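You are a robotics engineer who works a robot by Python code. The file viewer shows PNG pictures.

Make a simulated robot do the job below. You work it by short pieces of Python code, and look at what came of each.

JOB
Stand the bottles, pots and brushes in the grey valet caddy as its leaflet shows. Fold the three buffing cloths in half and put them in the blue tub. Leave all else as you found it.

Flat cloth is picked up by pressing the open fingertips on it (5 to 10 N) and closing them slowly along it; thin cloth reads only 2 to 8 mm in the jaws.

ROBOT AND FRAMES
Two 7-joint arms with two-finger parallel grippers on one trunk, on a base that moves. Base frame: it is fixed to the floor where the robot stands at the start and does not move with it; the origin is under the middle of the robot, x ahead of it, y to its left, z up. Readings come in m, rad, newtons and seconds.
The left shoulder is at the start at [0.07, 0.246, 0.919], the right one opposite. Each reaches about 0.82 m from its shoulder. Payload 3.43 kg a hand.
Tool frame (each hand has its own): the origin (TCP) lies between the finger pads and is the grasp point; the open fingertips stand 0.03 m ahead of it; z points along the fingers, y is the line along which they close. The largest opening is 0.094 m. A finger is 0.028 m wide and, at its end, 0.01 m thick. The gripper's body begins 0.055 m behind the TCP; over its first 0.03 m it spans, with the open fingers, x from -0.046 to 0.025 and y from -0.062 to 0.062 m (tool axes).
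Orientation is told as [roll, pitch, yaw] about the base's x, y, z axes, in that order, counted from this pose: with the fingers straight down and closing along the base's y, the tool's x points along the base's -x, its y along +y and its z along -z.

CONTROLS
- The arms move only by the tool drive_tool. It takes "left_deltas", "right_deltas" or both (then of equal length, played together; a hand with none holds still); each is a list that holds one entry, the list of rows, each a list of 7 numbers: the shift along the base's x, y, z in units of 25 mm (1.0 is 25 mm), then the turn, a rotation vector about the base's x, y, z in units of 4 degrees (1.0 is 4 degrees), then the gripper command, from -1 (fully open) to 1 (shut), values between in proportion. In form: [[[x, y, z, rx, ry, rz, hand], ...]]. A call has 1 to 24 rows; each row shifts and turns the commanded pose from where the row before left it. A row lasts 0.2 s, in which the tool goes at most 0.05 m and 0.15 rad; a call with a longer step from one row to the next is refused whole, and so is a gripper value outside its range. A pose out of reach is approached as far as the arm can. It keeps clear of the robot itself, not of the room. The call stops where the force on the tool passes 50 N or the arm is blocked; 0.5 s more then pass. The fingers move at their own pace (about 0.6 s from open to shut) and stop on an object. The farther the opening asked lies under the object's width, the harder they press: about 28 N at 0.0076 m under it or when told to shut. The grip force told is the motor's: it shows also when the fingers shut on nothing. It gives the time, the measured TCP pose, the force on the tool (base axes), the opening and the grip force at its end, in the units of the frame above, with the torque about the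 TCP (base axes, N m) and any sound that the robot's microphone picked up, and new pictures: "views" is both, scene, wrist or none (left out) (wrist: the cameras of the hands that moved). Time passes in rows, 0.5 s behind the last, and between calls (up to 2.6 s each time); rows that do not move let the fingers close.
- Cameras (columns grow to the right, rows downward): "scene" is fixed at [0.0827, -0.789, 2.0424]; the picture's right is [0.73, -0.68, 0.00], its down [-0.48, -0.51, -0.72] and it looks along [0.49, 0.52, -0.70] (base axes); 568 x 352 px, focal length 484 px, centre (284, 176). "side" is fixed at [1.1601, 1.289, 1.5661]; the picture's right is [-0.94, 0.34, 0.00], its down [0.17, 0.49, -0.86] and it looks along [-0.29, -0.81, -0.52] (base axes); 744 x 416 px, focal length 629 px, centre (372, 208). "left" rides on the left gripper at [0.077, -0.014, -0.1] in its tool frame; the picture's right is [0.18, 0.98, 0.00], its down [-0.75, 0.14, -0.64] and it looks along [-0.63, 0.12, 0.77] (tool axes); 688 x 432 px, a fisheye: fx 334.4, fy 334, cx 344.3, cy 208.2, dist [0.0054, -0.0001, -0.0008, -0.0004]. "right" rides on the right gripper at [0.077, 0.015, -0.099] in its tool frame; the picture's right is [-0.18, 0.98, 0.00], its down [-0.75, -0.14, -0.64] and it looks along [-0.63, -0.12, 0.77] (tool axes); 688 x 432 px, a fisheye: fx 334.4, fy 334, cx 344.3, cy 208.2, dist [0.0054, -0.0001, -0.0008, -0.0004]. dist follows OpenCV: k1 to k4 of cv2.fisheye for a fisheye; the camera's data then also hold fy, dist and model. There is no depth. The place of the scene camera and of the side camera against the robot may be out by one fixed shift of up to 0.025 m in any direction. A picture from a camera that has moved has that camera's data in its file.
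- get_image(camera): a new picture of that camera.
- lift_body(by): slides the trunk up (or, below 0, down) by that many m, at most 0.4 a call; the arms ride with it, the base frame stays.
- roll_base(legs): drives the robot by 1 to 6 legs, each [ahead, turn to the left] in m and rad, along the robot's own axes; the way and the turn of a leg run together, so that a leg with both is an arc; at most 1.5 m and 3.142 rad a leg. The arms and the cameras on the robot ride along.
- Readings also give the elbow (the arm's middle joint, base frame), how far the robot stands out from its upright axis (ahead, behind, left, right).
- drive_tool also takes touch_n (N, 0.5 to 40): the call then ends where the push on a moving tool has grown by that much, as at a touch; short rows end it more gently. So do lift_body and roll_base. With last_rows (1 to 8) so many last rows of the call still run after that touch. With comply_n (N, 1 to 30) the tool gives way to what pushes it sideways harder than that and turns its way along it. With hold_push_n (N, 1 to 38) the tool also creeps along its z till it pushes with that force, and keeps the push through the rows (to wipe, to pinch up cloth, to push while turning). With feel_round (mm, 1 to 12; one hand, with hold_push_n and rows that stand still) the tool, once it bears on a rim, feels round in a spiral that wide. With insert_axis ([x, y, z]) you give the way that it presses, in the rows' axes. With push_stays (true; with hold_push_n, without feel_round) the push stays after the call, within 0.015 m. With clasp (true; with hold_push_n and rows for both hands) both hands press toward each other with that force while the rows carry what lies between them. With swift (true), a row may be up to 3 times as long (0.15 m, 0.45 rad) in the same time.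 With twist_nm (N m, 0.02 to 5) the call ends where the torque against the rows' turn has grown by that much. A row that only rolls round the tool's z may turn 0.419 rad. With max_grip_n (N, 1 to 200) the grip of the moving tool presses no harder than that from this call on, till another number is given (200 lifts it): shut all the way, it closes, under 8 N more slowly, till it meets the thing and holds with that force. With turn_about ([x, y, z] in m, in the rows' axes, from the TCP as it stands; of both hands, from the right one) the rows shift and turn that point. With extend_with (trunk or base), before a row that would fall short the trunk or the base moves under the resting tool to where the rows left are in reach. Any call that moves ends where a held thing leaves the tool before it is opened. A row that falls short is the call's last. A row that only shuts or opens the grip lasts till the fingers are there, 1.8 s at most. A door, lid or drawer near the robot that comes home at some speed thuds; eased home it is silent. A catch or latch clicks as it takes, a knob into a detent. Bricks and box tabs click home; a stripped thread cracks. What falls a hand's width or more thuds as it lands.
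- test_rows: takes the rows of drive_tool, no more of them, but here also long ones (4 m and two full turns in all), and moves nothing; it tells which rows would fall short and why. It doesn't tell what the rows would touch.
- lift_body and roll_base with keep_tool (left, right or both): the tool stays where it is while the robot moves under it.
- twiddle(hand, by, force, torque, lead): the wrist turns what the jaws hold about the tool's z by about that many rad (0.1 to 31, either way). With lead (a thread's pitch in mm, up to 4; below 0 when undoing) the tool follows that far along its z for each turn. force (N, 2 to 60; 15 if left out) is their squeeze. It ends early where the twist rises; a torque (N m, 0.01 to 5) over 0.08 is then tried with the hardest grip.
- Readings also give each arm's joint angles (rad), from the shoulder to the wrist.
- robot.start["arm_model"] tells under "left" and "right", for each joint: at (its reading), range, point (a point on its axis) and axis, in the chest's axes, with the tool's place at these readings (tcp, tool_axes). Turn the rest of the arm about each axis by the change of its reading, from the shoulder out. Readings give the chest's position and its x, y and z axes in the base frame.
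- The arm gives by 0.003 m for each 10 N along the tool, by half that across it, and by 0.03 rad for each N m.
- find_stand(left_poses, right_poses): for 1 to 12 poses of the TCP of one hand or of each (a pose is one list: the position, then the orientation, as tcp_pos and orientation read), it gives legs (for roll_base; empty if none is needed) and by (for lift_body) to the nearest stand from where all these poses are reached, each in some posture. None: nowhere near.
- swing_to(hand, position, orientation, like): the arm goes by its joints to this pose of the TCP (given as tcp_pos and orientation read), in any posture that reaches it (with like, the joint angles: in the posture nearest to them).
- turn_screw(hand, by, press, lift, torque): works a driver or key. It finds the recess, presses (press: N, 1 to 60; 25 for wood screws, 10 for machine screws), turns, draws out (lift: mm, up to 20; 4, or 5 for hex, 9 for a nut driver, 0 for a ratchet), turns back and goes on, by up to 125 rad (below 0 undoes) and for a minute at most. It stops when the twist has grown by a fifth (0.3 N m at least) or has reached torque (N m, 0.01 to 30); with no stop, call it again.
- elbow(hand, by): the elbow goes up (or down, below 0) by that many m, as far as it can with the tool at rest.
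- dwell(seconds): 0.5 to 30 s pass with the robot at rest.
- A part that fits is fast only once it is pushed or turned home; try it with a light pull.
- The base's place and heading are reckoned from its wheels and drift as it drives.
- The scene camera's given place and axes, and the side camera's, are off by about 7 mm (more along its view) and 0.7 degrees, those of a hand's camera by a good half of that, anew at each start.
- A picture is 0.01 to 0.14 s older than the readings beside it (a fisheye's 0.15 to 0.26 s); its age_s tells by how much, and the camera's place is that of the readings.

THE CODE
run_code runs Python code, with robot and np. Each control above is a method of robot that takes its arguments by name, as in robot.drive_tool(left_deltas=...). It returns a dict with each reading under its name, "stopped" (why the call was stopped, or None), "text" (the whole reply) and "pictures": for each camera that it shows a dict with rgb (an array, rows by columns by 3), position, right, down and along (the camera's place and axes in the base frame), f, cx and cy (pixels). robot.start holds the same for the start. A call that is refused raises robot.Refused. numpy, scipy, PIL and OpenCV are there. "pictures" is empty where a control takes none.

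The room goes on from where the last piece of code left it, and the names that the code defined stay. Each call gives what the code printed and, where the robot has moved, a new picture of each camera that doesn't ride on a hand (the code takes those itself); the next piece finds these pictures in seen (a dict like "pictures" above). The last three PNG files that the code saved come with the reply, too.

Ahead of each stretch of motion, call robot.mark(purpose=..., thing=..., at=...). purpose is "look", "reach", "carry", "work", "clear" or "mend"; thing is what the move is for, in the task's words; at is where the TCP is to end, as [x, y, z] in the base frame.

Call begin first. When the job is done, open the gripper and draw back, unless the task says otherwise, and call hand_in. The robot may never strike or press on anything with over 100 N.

Request:
begin()

```text
The code runs in /workdir/runs/start0.
time_s: 0.0
left_tcp_pos: [0.5877, 0.031, 1.0076]
left_orientation: [-0.002, -0.002, 0.0]
left_contact_force: [0.0, 0.0, 0.0]
left_torque: [0.0, 0.0, 0.0]
left_width: 0.094
left_finger_force: 0.1
left_joint angles: [2.162, -0.222, 0.956, 0.297, 0.279, -2.499, 1.477]
left_elbow: [0.309, 0.159, 1.059]
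right_tcp_pos: [0.4041, -0.4266, 1.0462]
right_orientation: [0.002, -0.003, 0.0]
right_contact_force: [0.0, 0.0, 0.0]
right_torque: [0.0, 0.0, 0.0]
right_width: 0.094
right_finger_force: 0.1
right_joint angles: [2.831, -0.286, -0.918, 1.517, 1.096, -2.019, -0.171]
right_elbow: [0.174, -0.187, 1.184]
trunk travel left (down, up): [-0.499, 0.341]
robot x, y, heading: [0.0022, 0.0, -0.001]
stands out: [0.64, 0.27, 0.31, 0.49]
chest position: [0.0001, -0.0001, 0.9184]
chest axes: [[1.0, 0.0, -0.0001], [0.0, 1.0, 0.0001], [0.0001, -0.0001, 1.0]]
at 0 s; pictures: scene, side
```

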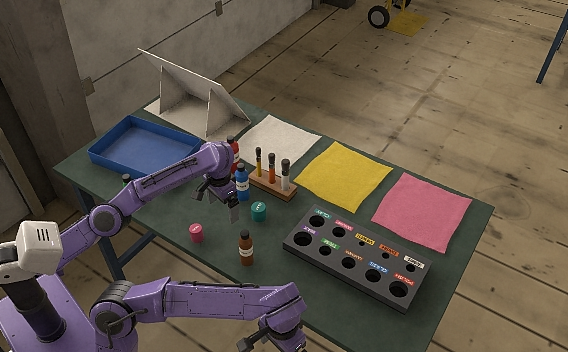

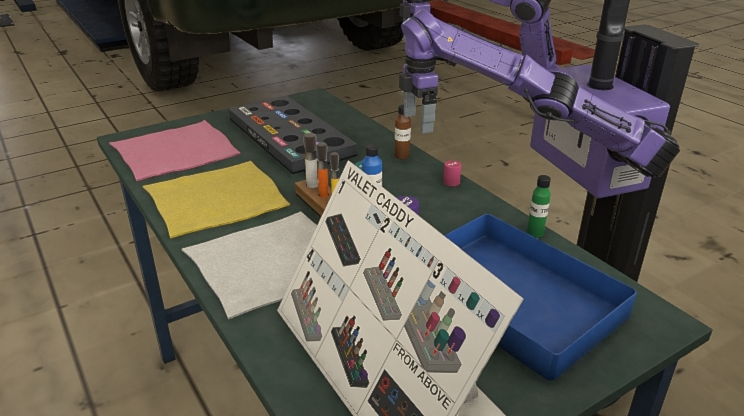

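```python
import numpy as np, cv2, pickle
from PIL import Image
print(robot.start.keys())
pics={}
for c in ['scene','side','left','right']:
    r=robot.get_image(camera=c)
    p=r['pictures'][c]
    pics[c]=p
    print(c,{k:(v if k!='rgb' else v.shape) for k,v in p.items()})
def save(p,name,s=2,box=None):
    im=Image.fromarray(p['rgb'] if isinstance(p,dict) else p)
    if box: im=im.crop(box)
    im=im.resize((int(im.width*s),int(im.height*s)),Image.LANCZOS)
    im.save(name)
save(pics['left'],'l.png');save(pics['right'],'r.png');save(pics['side'],'side.png',4,(260,140,540,416))
print(robot.start['arm_model'])
```

```text
dict_keys(['stopped', 'text', 'time_s', 'left_tcp_pos', 'left_orientation', 'left_contact_force', 'left_torque', 'left_width', 'left_finger_force', 'left_joint angles', 'left_elbow', 'right_tcp_pos', 'right_orientation', 'right_contact_force', 'right_torque', 'right_width', 'right_finger_force', 'right_joint angles', 'right_elbow', 'trunk travel left (down, up)', 'robot x, y, heading', 'stands out', 'chest position', 'chest axes', 'pictures', 'arm_model'])
scene {'position': array([ 0.0827, -0.789 ,  2.0424]), 'right': array([ 0.7297, -0.6838,  0.    ]), 'down': array([-0.4753, -0.5072, -0.7189]), 'along': array([ 0.4916,  0.5246, -0.6951]), 'f': 483.6, 'cx': 284.0, 'cy': 176.0, 'age_s': 0.111, 'rgb': (352, 568, 3)}
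side {'position': array([1.1601, 1.289 , 1.5661]), 'right': array([-0.9413,  0.3376,  0.    ]), 'down': array([ 0.1745,  0.4864, -0.8562]), 'along': array([-0.2891, -0.8059, -0.5167]), 'f': 628.7, 'cx': 372.0, 'cy': 208.0, 'age_s': 0.089, 'rgb': (416, 744, 3)}
left {'position': array([0.5109, 0.0169, 1.1079]), 'right': array([-0.1846,  0.9828, -0.0019]), 'down': array([0.7526, 0.1426, 0.6428]), 'along': array([ 0.632 ,  0.1173, -0.766 ]), 'f': 334.4, 'cx': 344.3, 'cy': 208.2, 'fy': 334.0, 'dist': array([ 0.0054, -0.0001, -0.0008, -0.0004]), 'model': 'fisheye', 'age_s': 0.196, 'rgb': (432, 688, 3)}
right {'position': array([ 0.3259, -0.4123,  1.1459]), 'right': array([0.1834, 0.983 , 0.0013]), 'down': array([ 0.7514, -0.1411,  0.6445]), 'along': array([ 0.6338, -0.1172, -0.7645]), 'f': 334.4, 'cx': 344.3, 'cy': 208.2, 'fy': 334.0, 'dist': array([ 0.0054, -0.0001, -0.0008, -0.0004]), 'model': 'fisheye', 'age_s': 0.217, 'rgb': (432, 688, 3)}
{'left': {'at': [2.16281, -0.22183, 0.95679, 0.29601, 0.27838, -2.49914, 1.47655], 'range': [[-1.15192, 2.96706], [-0.40143, 2.56563], [-2.56563, 2.56563], [0.03491, 2.51327], [-2.86234, 2.86234], [-2.86234, 2.86234], [-3.00197, 3.00197]], 'point': [[0.0699, 0.1772, 0.0001], [0.0699, 0.2464, 0.0], [0.1402, 0.2273, 0.0473], [0.3094, 0.1591, 0.1405], [0.3997, 0.1324, 0.1993], [0.5873, 0.0316, 0.2794], [0.5873, 0.0315, 0.2244]], 'axis': [[0.0, -1.0, 0.0001], [-0.5581, 0.0001, 0.8298], [-0.8095, 0.2199, -0.5444], [0.5613, 0.5619, -0.6076], [-0.8245, 0.443, -0.352], [-0.8628, -0.0801, 0.4992], [-0.0013, 0.0018, 1.0]], 'slides': [False, False, False, False, False, False, False], 'tcp': [0.5875, 0.0313, 0.0894], 'tool_axes': [[-1.0, 0.0007, -0.0013], [0.0007, 1.0, -0.0018], [0.0013, -0.0018, -1.0]]}, 'right': {'at': [2.83023, -0.28693, -0.91752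, 1.51704, 1.09589, -2.0197, -0.17139], 'range': [[-1.15192, 2.96706], [-0.40143, 2.56563], [-2.56563, 2.56563], [0.03491, 2.51327], [-2.86234, 2.86234], [-2.86234, 2.86234], [-3.00197, 3.00197]], 'point': [[0.0699, -0.177, 0.0001], [0.0699, -0.2462, 0.0001], [0.0954, -0.2216, 0.0794], [0.1741, -0.1868, 0.2653], [0.2527, -0.2569, 0.3005], [0.4033, -0.4265, 0.318], [0.4035, -0.4264, 0.263]], 'axis': [[0.0, -1.0, 0.0001], [0.952, 0.0, -0.3062], [0.2937, 0.2832, 0.913], [0.7033, 0.5829, -0.407], [0.6622, -0.7453, 0.0769], [-0.1464, -0.8528, -0.5013], [0.0034, 0.0007, -1.0]], 'slides': [False, False, False, False, False, False, False], 'tcp': [0.4039, -0.4263, 0.128], 'tool_axes': [[-1.0, 0.0004, -0.0034], [0.0004, 1.0, 0.0007], [0.0034, 0.0007, -1.0]]}}
at 0 s; pictures: l.png, r.png, side.png
```

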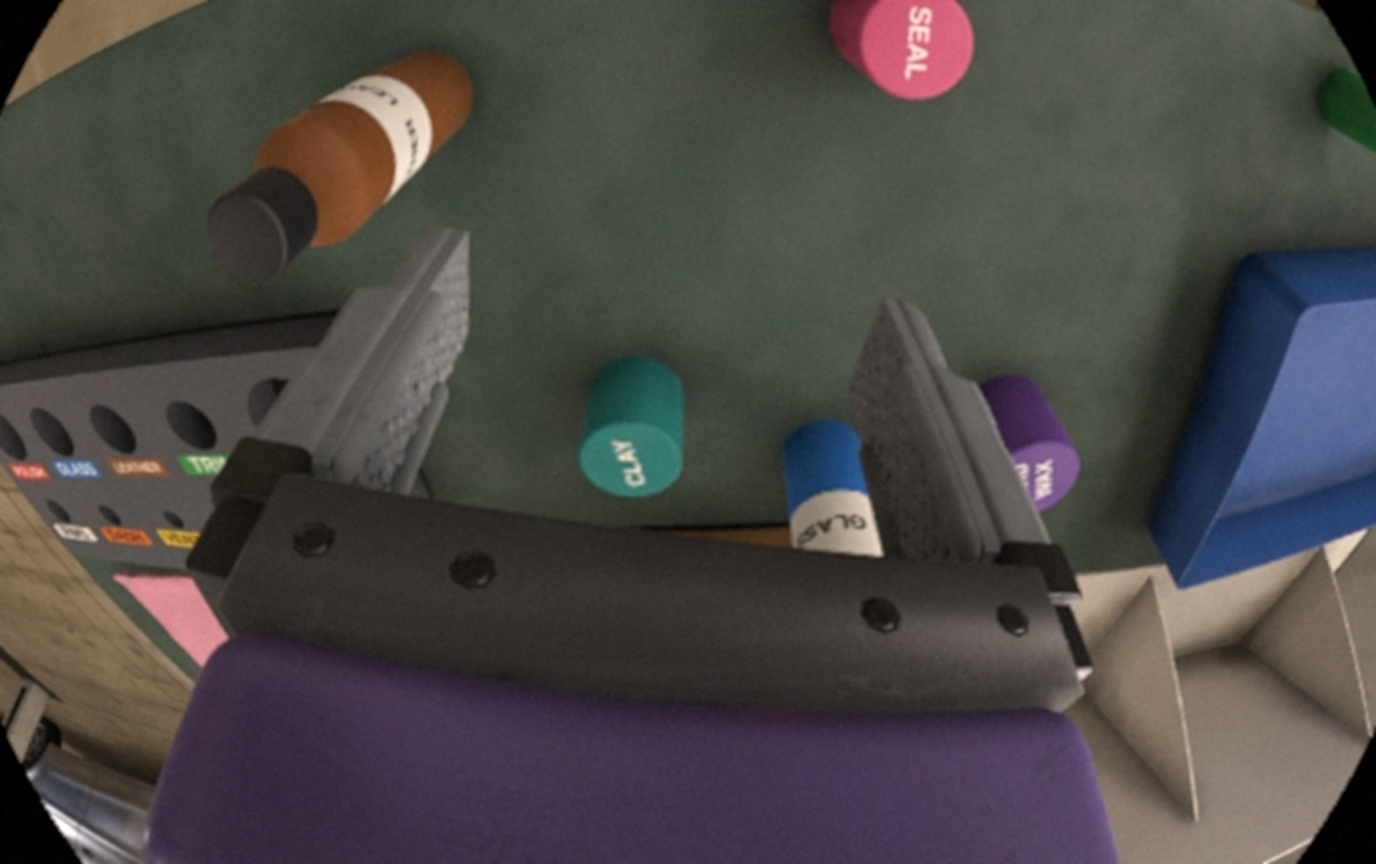

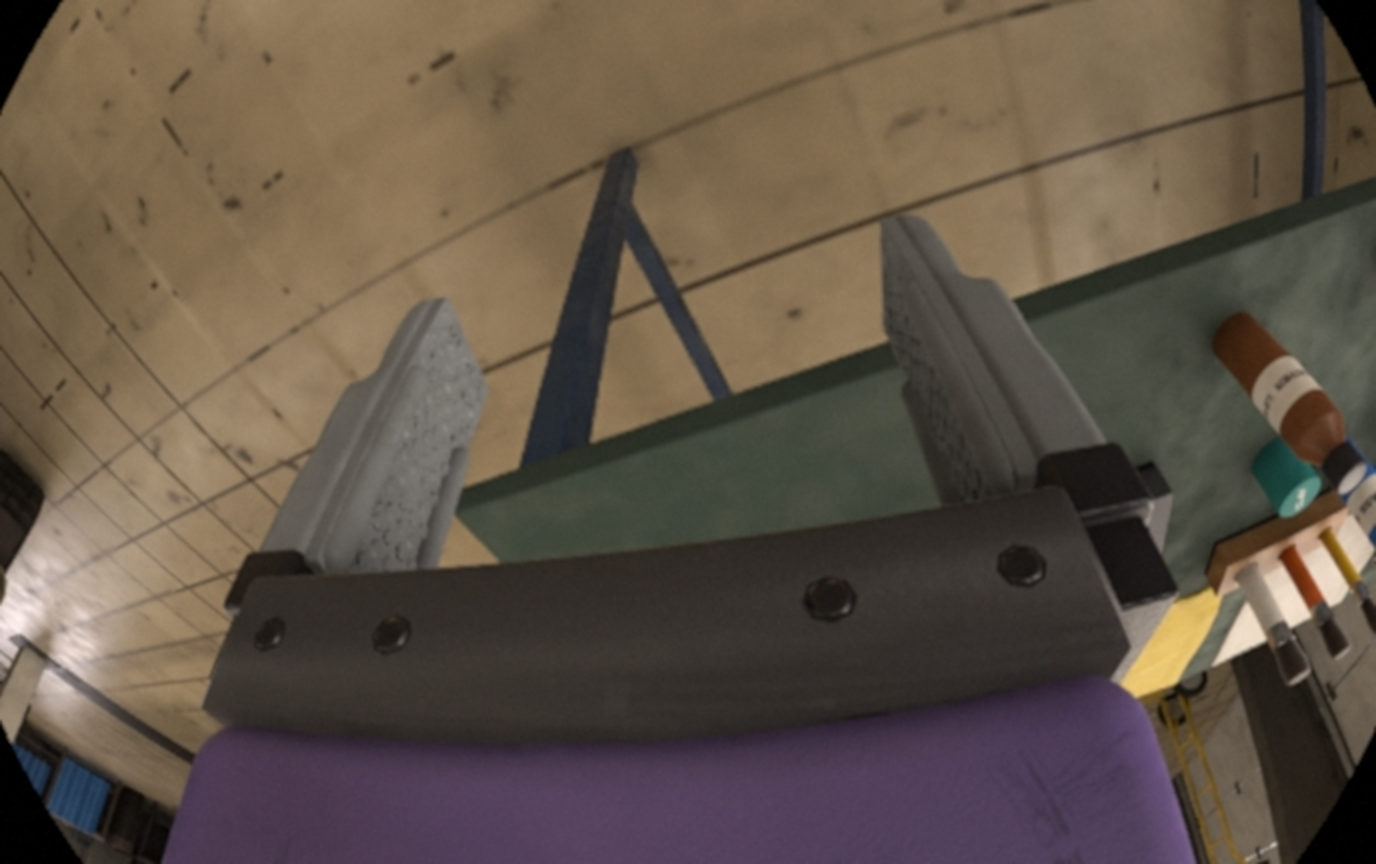

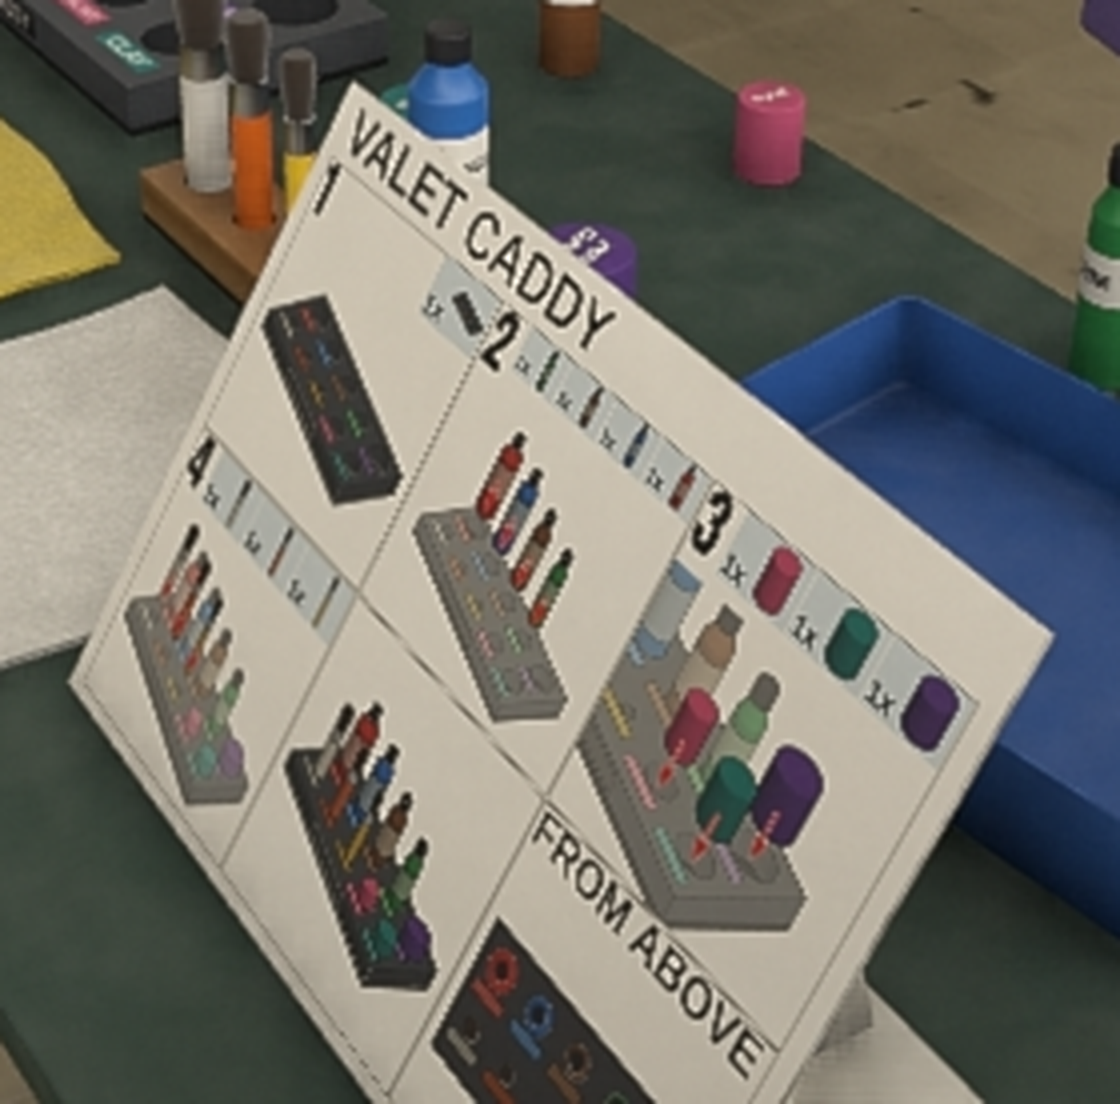

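```python
def avg(c,n=8):
    a=[]
    for i in range(n):
        p=robot.get_image(camera=c)['pictures'][c]
        a.append(p['rgb'].astype(float))
    p=dict(p); p['rgb']=np.clip(np.mean(a,0),0,255).astype(np.uint8)
    return p
S0=avg('scene');D0=avg('side');L0=avg('left',4);R0=avg('right',4)
save(S0,'a.png',5,(160,110,440,320));save(D0,'b.png',4,(200,70,600,260));save(S0,'c.png',2.5)
```

```text
at 0 s; pictures: a.png, b.png, c.png
```

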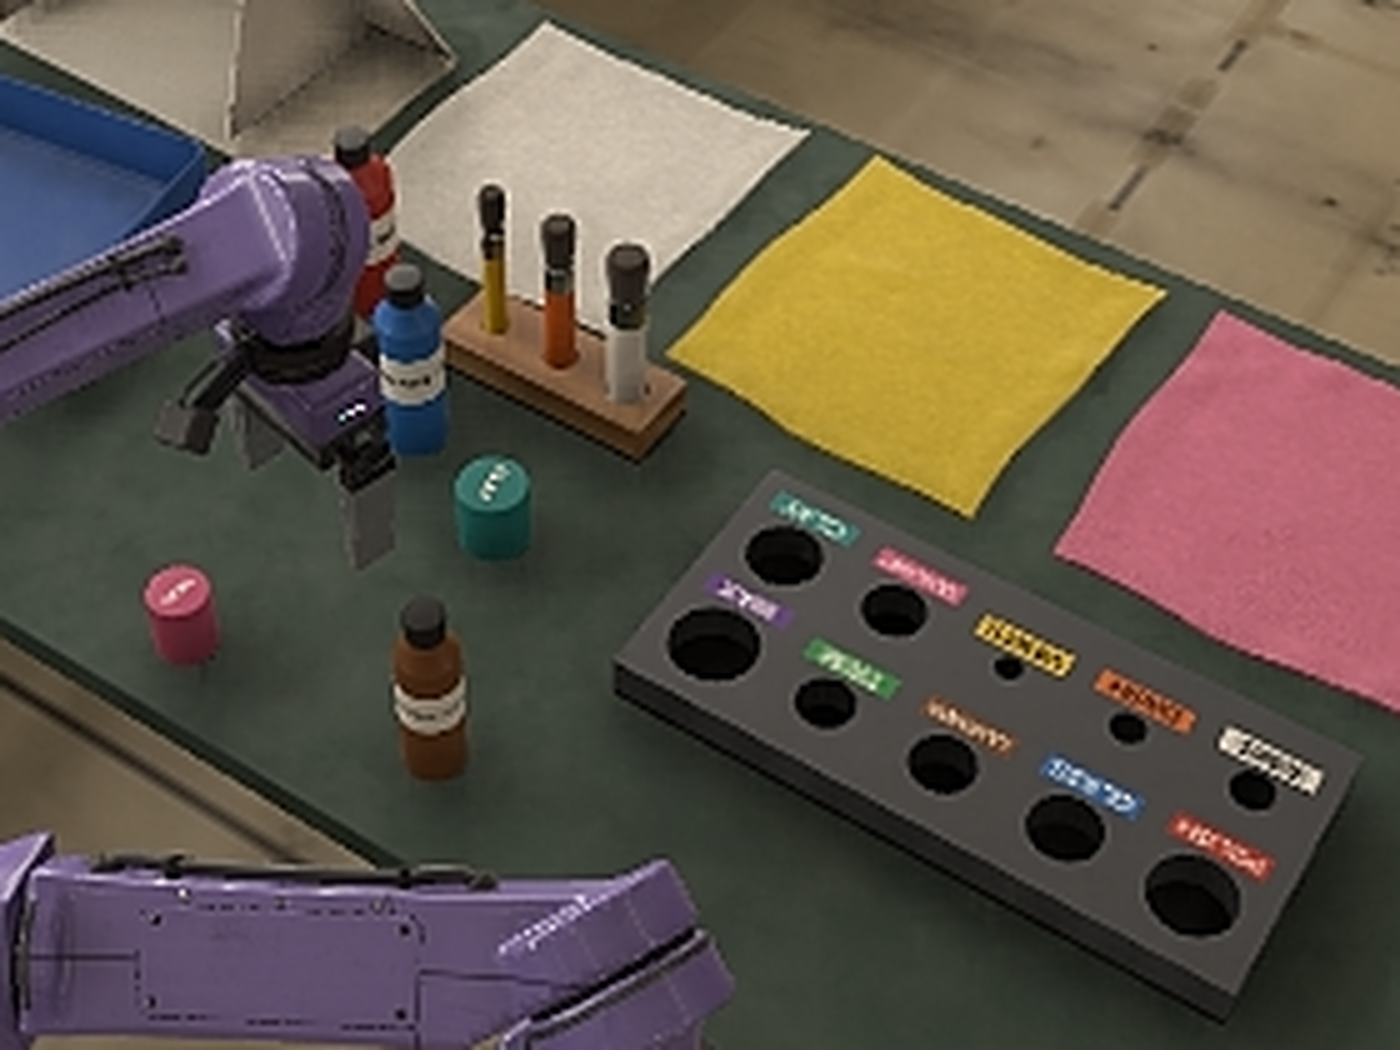

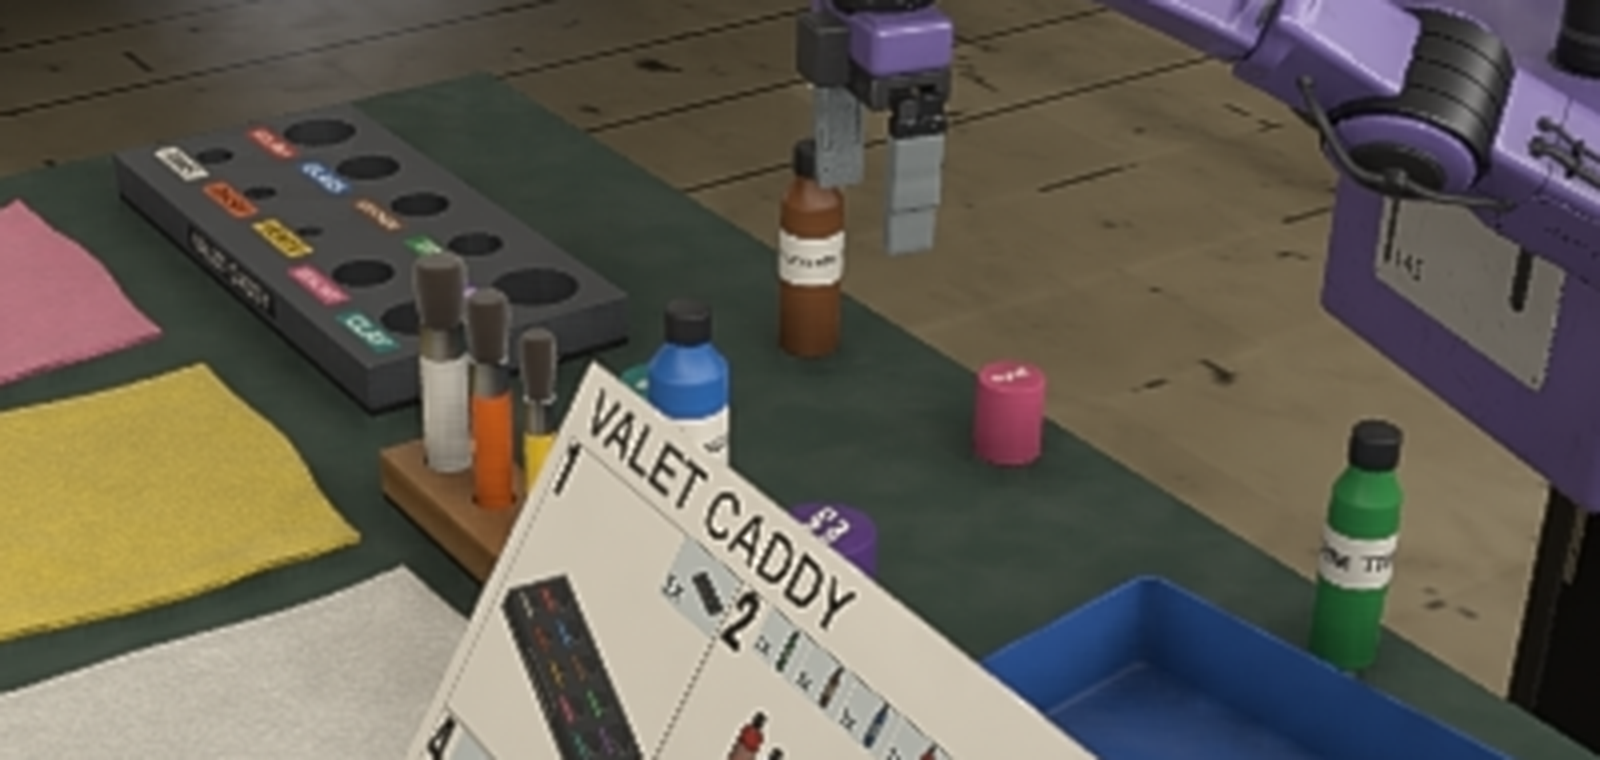

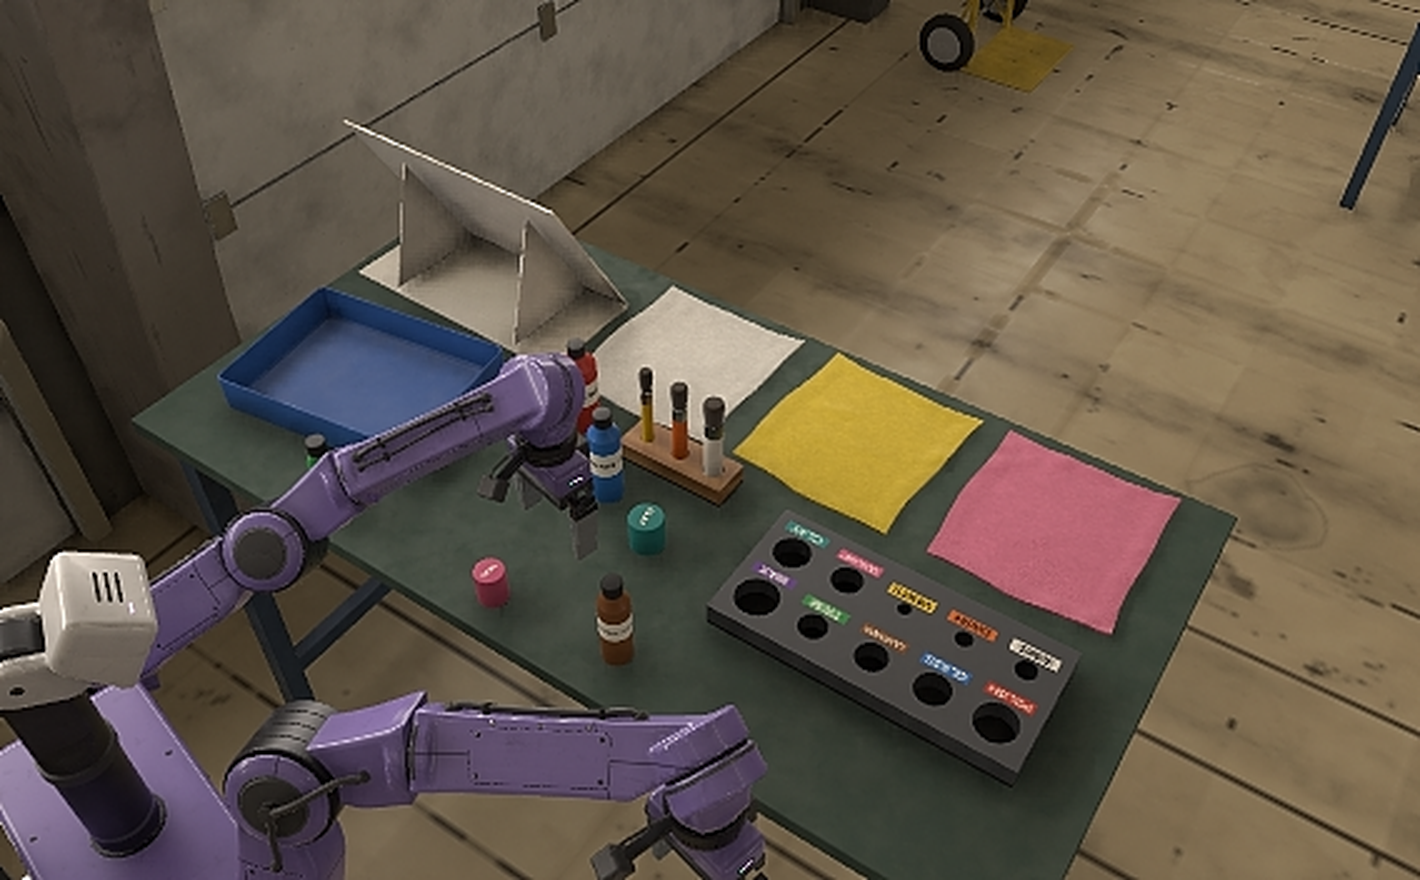

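```python
src=np.array([[260+352/4,140+83/4],[260+1054/4,140+634/4],[260+72/4,140+683/4]])
# fourth corner is out of picture; use panel grid corners instead
pts=np.array([[336,165],[980,703],[208,428],[543,795],[222,868],[360,588]])/4+np.array([260,140])-0.5+0.125
# template coordinates
dst=np.array([[0,0],[3,0],[0,1],[2,1],[1,2],[1,1]],float)*450+np.array([30,130])
H,_=cv2.findHomography(pts,dst,0)
w=cv2.warpPerspective(D0['rgb'],H,(1420,1080),flags=cv2.INTER_CUBIC)
Image.fromarray(w).save('a.png')

def ray(p,u,v):
    x=(u-p['cx'])/p['f']; y=(v-p['cy'])/p.get('fy',p['f'])
    if p.get('model')=='fisheye':
        td=np.hypot(x,y); k=p['dist']; t=td
        for i in range(10):
            t=td/(1+k[0]*t**2+k[1]*t**4+k[2]*t**6+k[3]*t**8)
        s=np.sin(t)/max(td,1e-9)
        d=np.array([x*s,y*s,np.cos(t)])
    else:
        d=np.array([x,y,1.]); d/=np.linalg.norm(d)
    return np.array(p['position']), d[0]*np.array(p['right'])+d[1]*np.array(p['down'])+d[2]*np.array(p['along'])
def onz(p,u,v,z):
    o,d=ray(p,u,v); return o+d*(z-o[2])/d[2]
def proj(p,X):
    X=np.atleast_2d(X)-p['position']
    x=X@p['right'];y=X@p['down'];z=X@p['along']
    if p.get('model')=='fisheye':
        r=np.hypot(x,y);t=np.arctan2(r,z);k=p['dist']
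        td=t*(1+k[0]*t**2+k[1]*t**4+k[2]*t**6+k[3]*t**8)
        return np.c_[p['cx']+p['f']*td*x/np.maximum(r,1e-12),p['cy']+p['fy']*td*y/np.maximum(r,1e-12)]
    return np.c_[p['cx']+p['f']*x/z,p['cy']+p['f']*y/z]
def tri(*obs):
    A=np.zeros((3,3));b=np.zeros(3)
    rs=[ray(*o) for o in obs]
    for o,d in rs:
        M=np.eye(3)-np.outer(d,d);A+=M;b+=M@o
    X=np.linalg.solve(A,b)
    return X,[float(np.linalg.norm(np.cross(X-o,d))) for o,d in rs]
np.set_printoptions(precision=4,suppress=True)
sc=lambda u,v:(S0,160+u/5,110+v/5)
sd=lambda u,v:(D0,200+u/4,70+v/4)
lf=lambda u,v:(L0,u/2,v/2)
rt=lambda u,v:(R0,u/2,v/2)
print('seal top',tri(sc(179,590),sd(1010,377),lf(917,42)),tri(sc(179,590),sd(1010,377)))
print('clay top',tri(sc(493,482),lf(632,458)),tri(sc(493,482),rt(1300,495)))
print('leather top',tri(sc(423,610),lf(245,235),rt(1352,475)))
print('blue top',tri(sc(404,274),sd(688,307)))
print('polish hole',tri(sc(1192,893),sd(320,131)))
print('wax hole',tri(sc(714,642),sd(535,286)))
print('trim hole',tri(sc(825,701),sd(475,243),lf(190,425)))
print('yellow corner',tri(sc(668,355),sd(358,538)))
print('yellow corner',tri(sc(972,518),sd(203,365)))
print('pink corner',tri(sc(1055,553),sd(160,332)))
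print('brush top',tri(sc(628,252),sd(441,259)),tri(sc(558,220),sd(487,293)),tri(sc(491,189),sd(538,332)))
```

```text
seal top (array([0.5315, 0.0976, 0.8863]), [0.010501607172493153, 0.003665405114535629, 0.008958419288813958]) (array([0.538 , 0.1031, 0.8869]), [0.005152971451320934, 0.005152660550029103])
clay top (array([0.7389, 0.0338, 0.8805]), [0.008105301063815734, 0.008105017709060133]) (array([0.745 , 0.0516, 0.874 ]), [0.00861312184539994, 0.008612868121617748])
leather top (array([ 0.5853, -0.0769,  0.9799]), [0.011346236218905143, 0.004268489186699261, 0.007985995114044374])
blue top (array([0.7561, 0.1423, 0.9867]), [0.007105093108772735, 0.007105169279263329])
polish hole (array([ 0.8279, -0.4563,  0.8731]), [0.004687944268377569, 0.0046877723221227866])
wax hole (array([ 0.7572, -0.1454,  0.8727]), [0.0061314440478228245, 0.006131380733873516])
trim hole (array([ 0.7716, -0.2272,  0.8721]), [0.008146730831606665, 0.004089665589900573, 0.005497438320341381])
yellow corner (array([0.9304, 0.076 , 0.8423]), [0.00763316219510835, 0.0076333298752697155])
yellow corner (array([ 0.972 , -0.1714,  0.8409]), [0.006822615935137334, 0.006822737541953114])
pink corner (array([ 0.9893, -0.2284,  0.8407]), [0.006185866071313393, 0.00618600070576065])
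brush top (array([0.8681, 0.0519, 0.9944]), [0.008032159409414692, 0.008032262794360708]) (array([0.8564, 0.1053, 0.9953]), [0.007292320293258415, 0.007292462045343424]) (array([0.8447, 0.1591, 0.995 ]), [0.007610958716020196, 0.007611111159561638])
at 0 s; pictures: a.png
```

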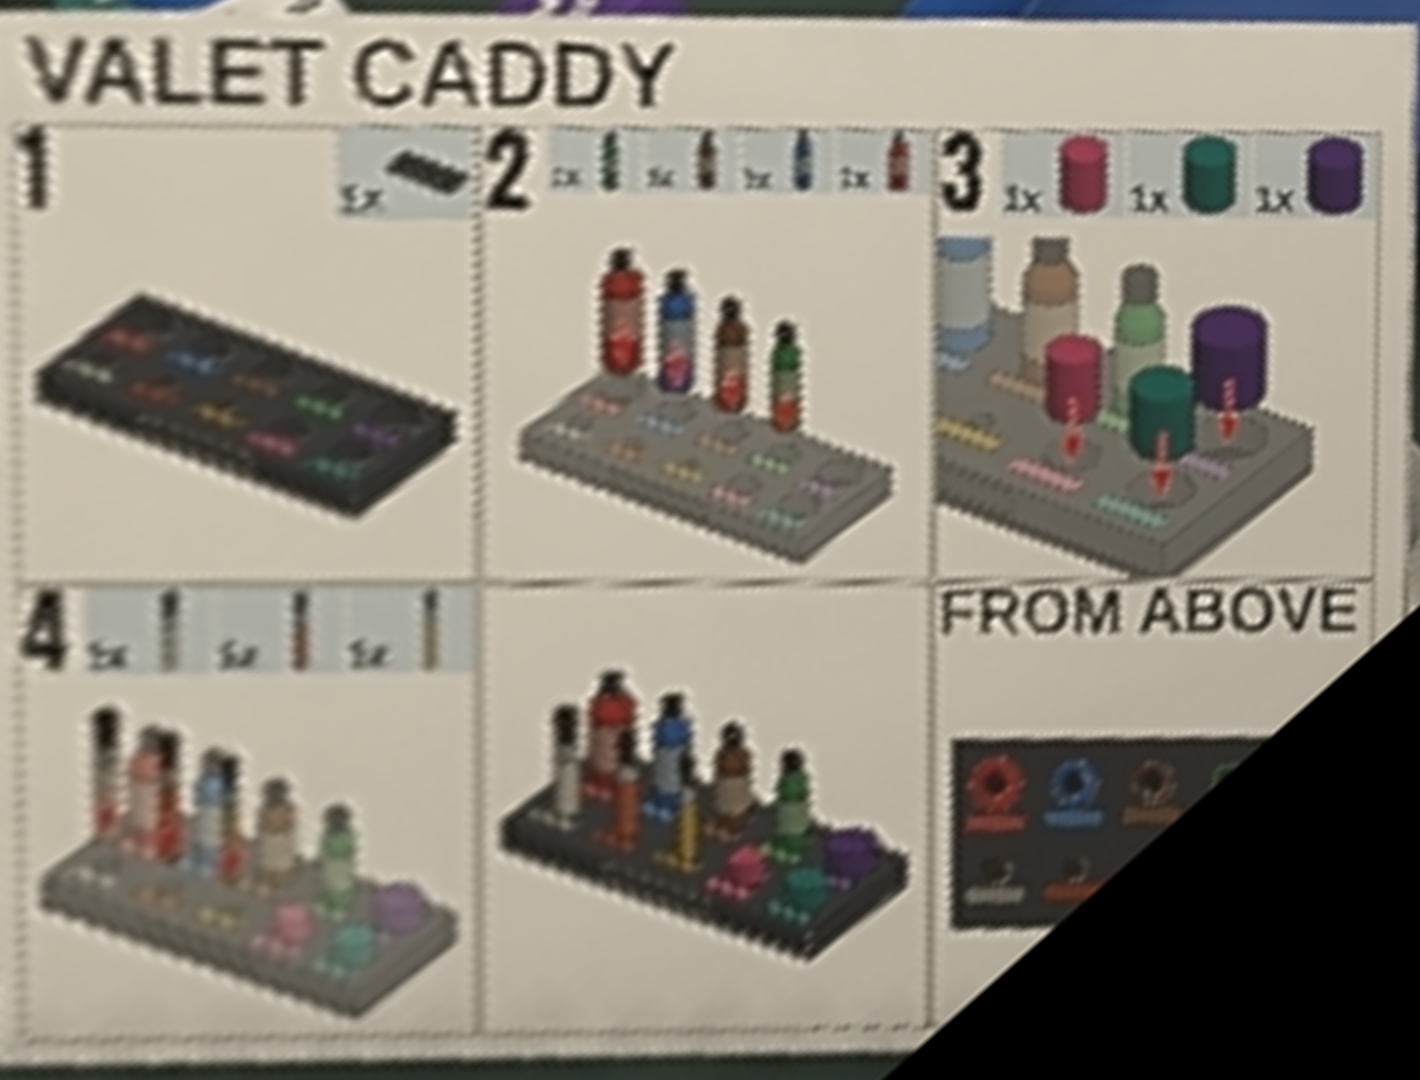

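```python
def ortho(p,z,x0,x1,y0,y1,res=0.001,grid=0.1):
    # picture: up = +x, left = +y
    xs=np.arange(x1,x0,-res); ys=np.arange(y1,y0,-res)
    X,Y=np.meshgrid(xs,ys,indexing='ij')
    P=np.c_[X.ravel(),Y.ravel(),np.full(X.size,z)]
    uv=proj(p,P).astype(np.float32)
    im=cv2.remap(p['rgb'],uv[:,0].reshape(X.shape),uv[:,1].reshape(X.shape),cv2.INTER_CUBIC)
    im=np.ascontiguousarray(im)
    if grid:
        for x in np.arange(np.ceil(x0/grid)*grid,x1,grid):
            r=int(round((x1-x)/res)); 
            ov=im.copy(); cv2.line(ov,(0,r),(im.shape[1],r),(255,255,255),1); im=cv2.addWeighted(ov,.3,im,.7,0)
            cv2.putText(im,'%.2f'%x,(2,r-2),0,0.45,(0,255,255),1)
        for y in np.arange(np.ceil(y0/grid)*grid,y1,grid):
            c=int(round((y1-y)/res))
            ov=im.copy(); cv2.line(ov,(c,0),(c,im.shape[0]),(255,255,255),1); im=cv2.addWeighted(ov,.3,im,.7,0)
            cv2.putText(im,'%.2f'%y,(c+2,12),0,0.45,(0,255,255),1)
    return im
Image.fromarray(ortho(S0,0.835,0.1,1.45,-0.8,1.0,0.00125)).save('a.png')
Image.fromarray(ortho(D0,0.835,0.1,1.45,-0.8,1.0,0.00125)).save('b.png')
save(D0,'c.png',2)
```

```text
at 0 s; pictures: a.png, b.png, c.png
```

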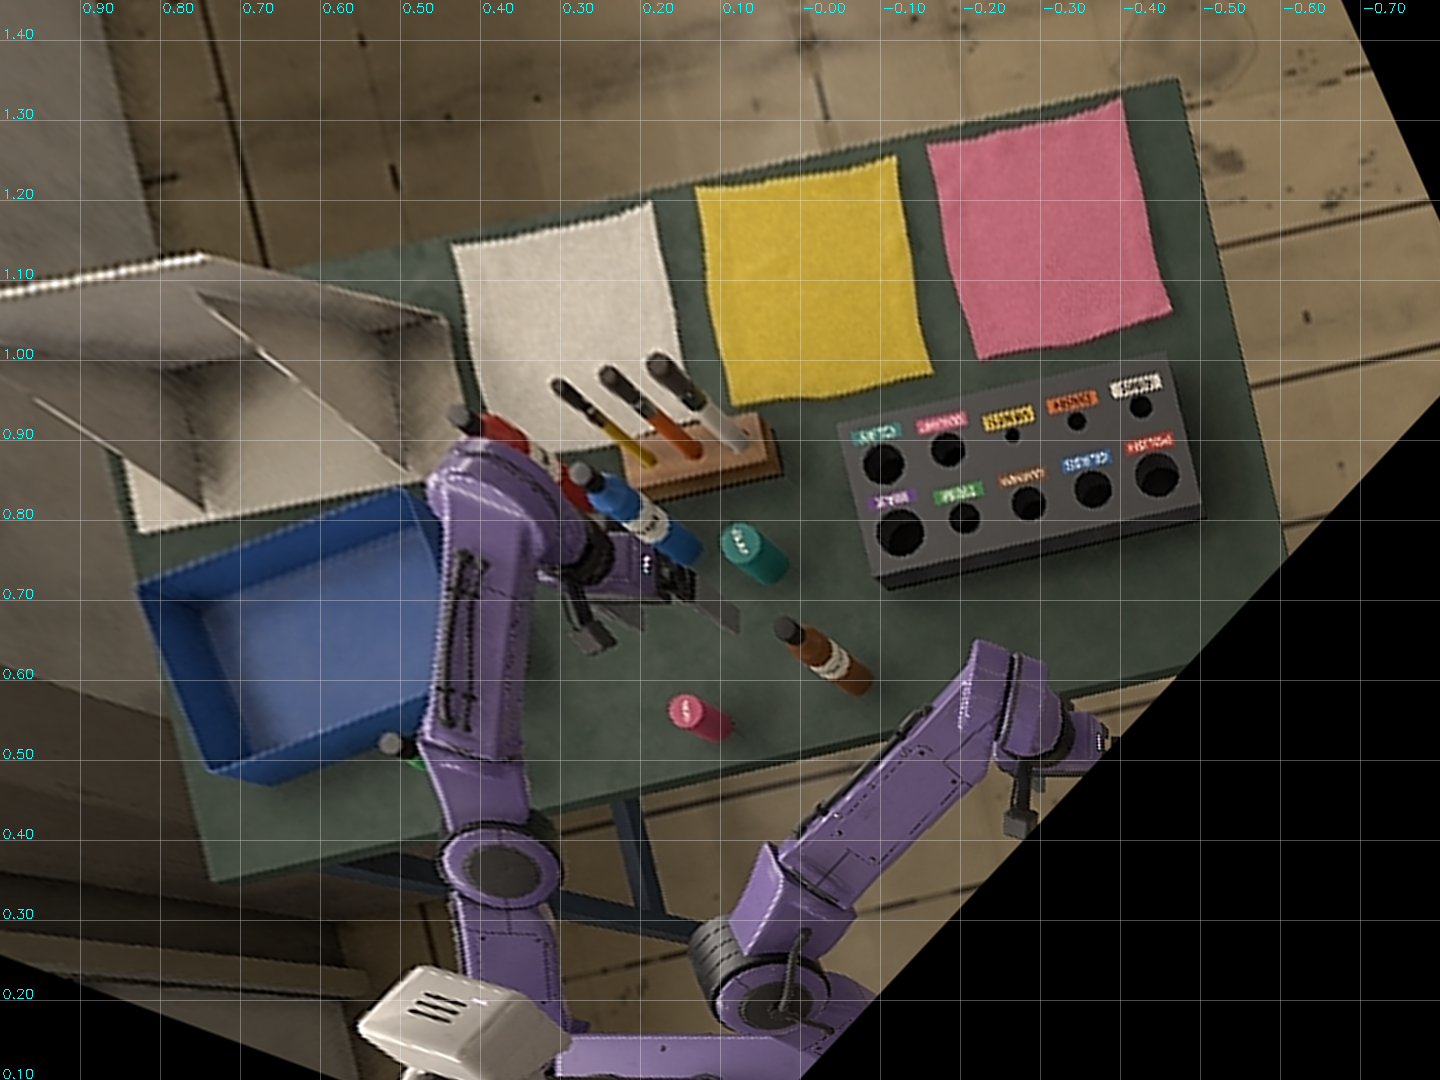

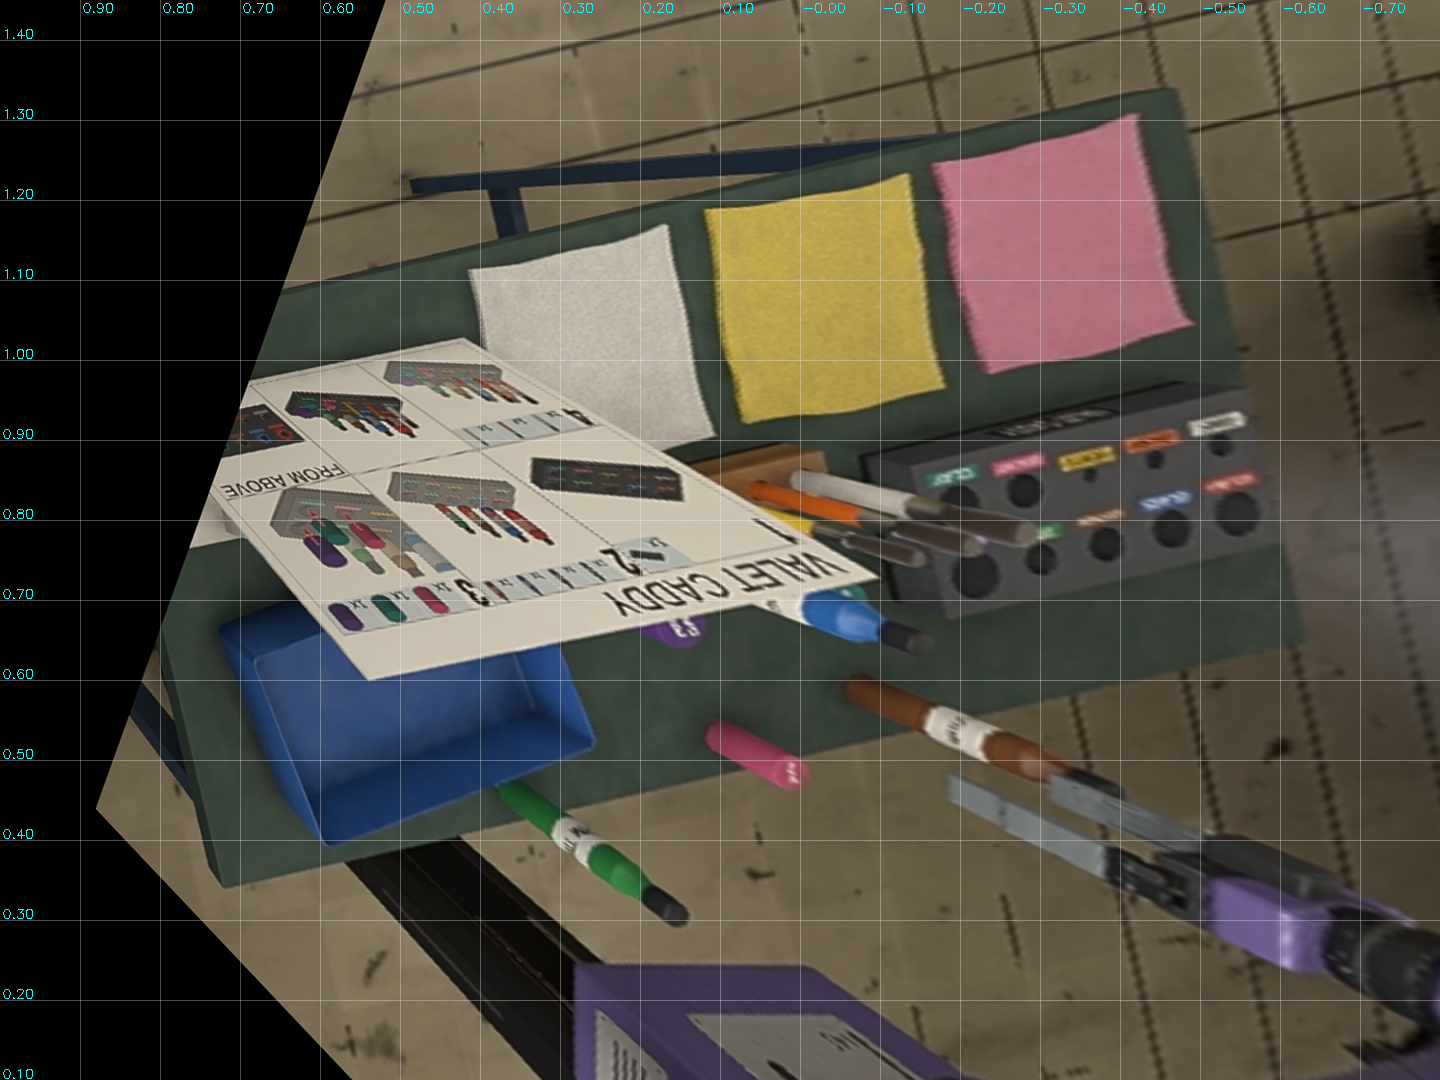

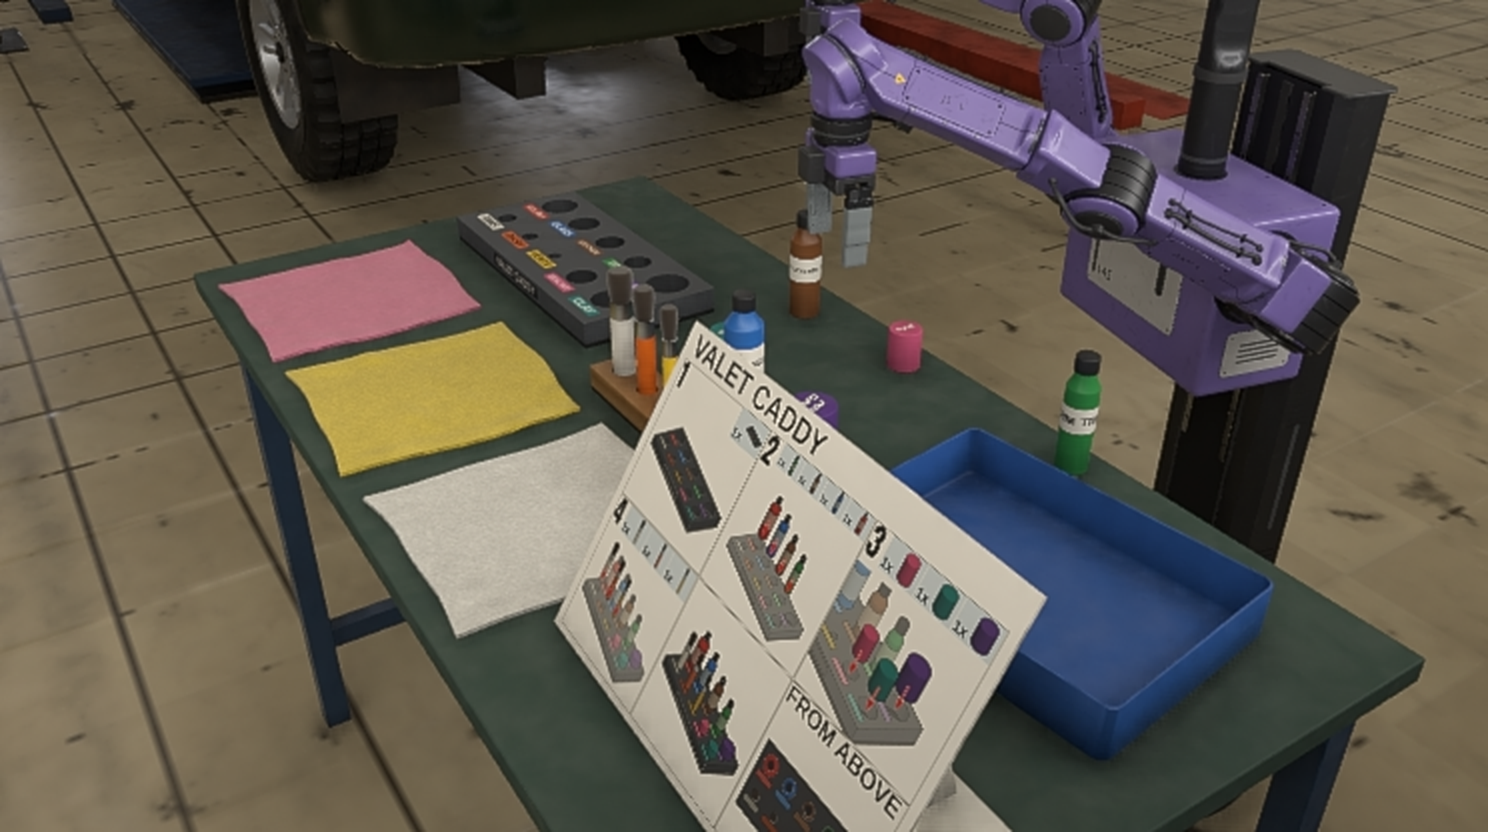

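```python
def bright(p,g=0.7):
    a=p['rgb'] if isinstance(p,dict) else p
    return (255*(a/255.)**g).astype(np.uint8)
save(bright(S0),'a.png',8,(270,190,440,320));save(bright(D0),'b.png',8,(215,80,385,210));save(bright(S0),'c.png',6,(0,110,230,352))
```

```text
at 0 s; pictures: a.png, b.png, c.png
```

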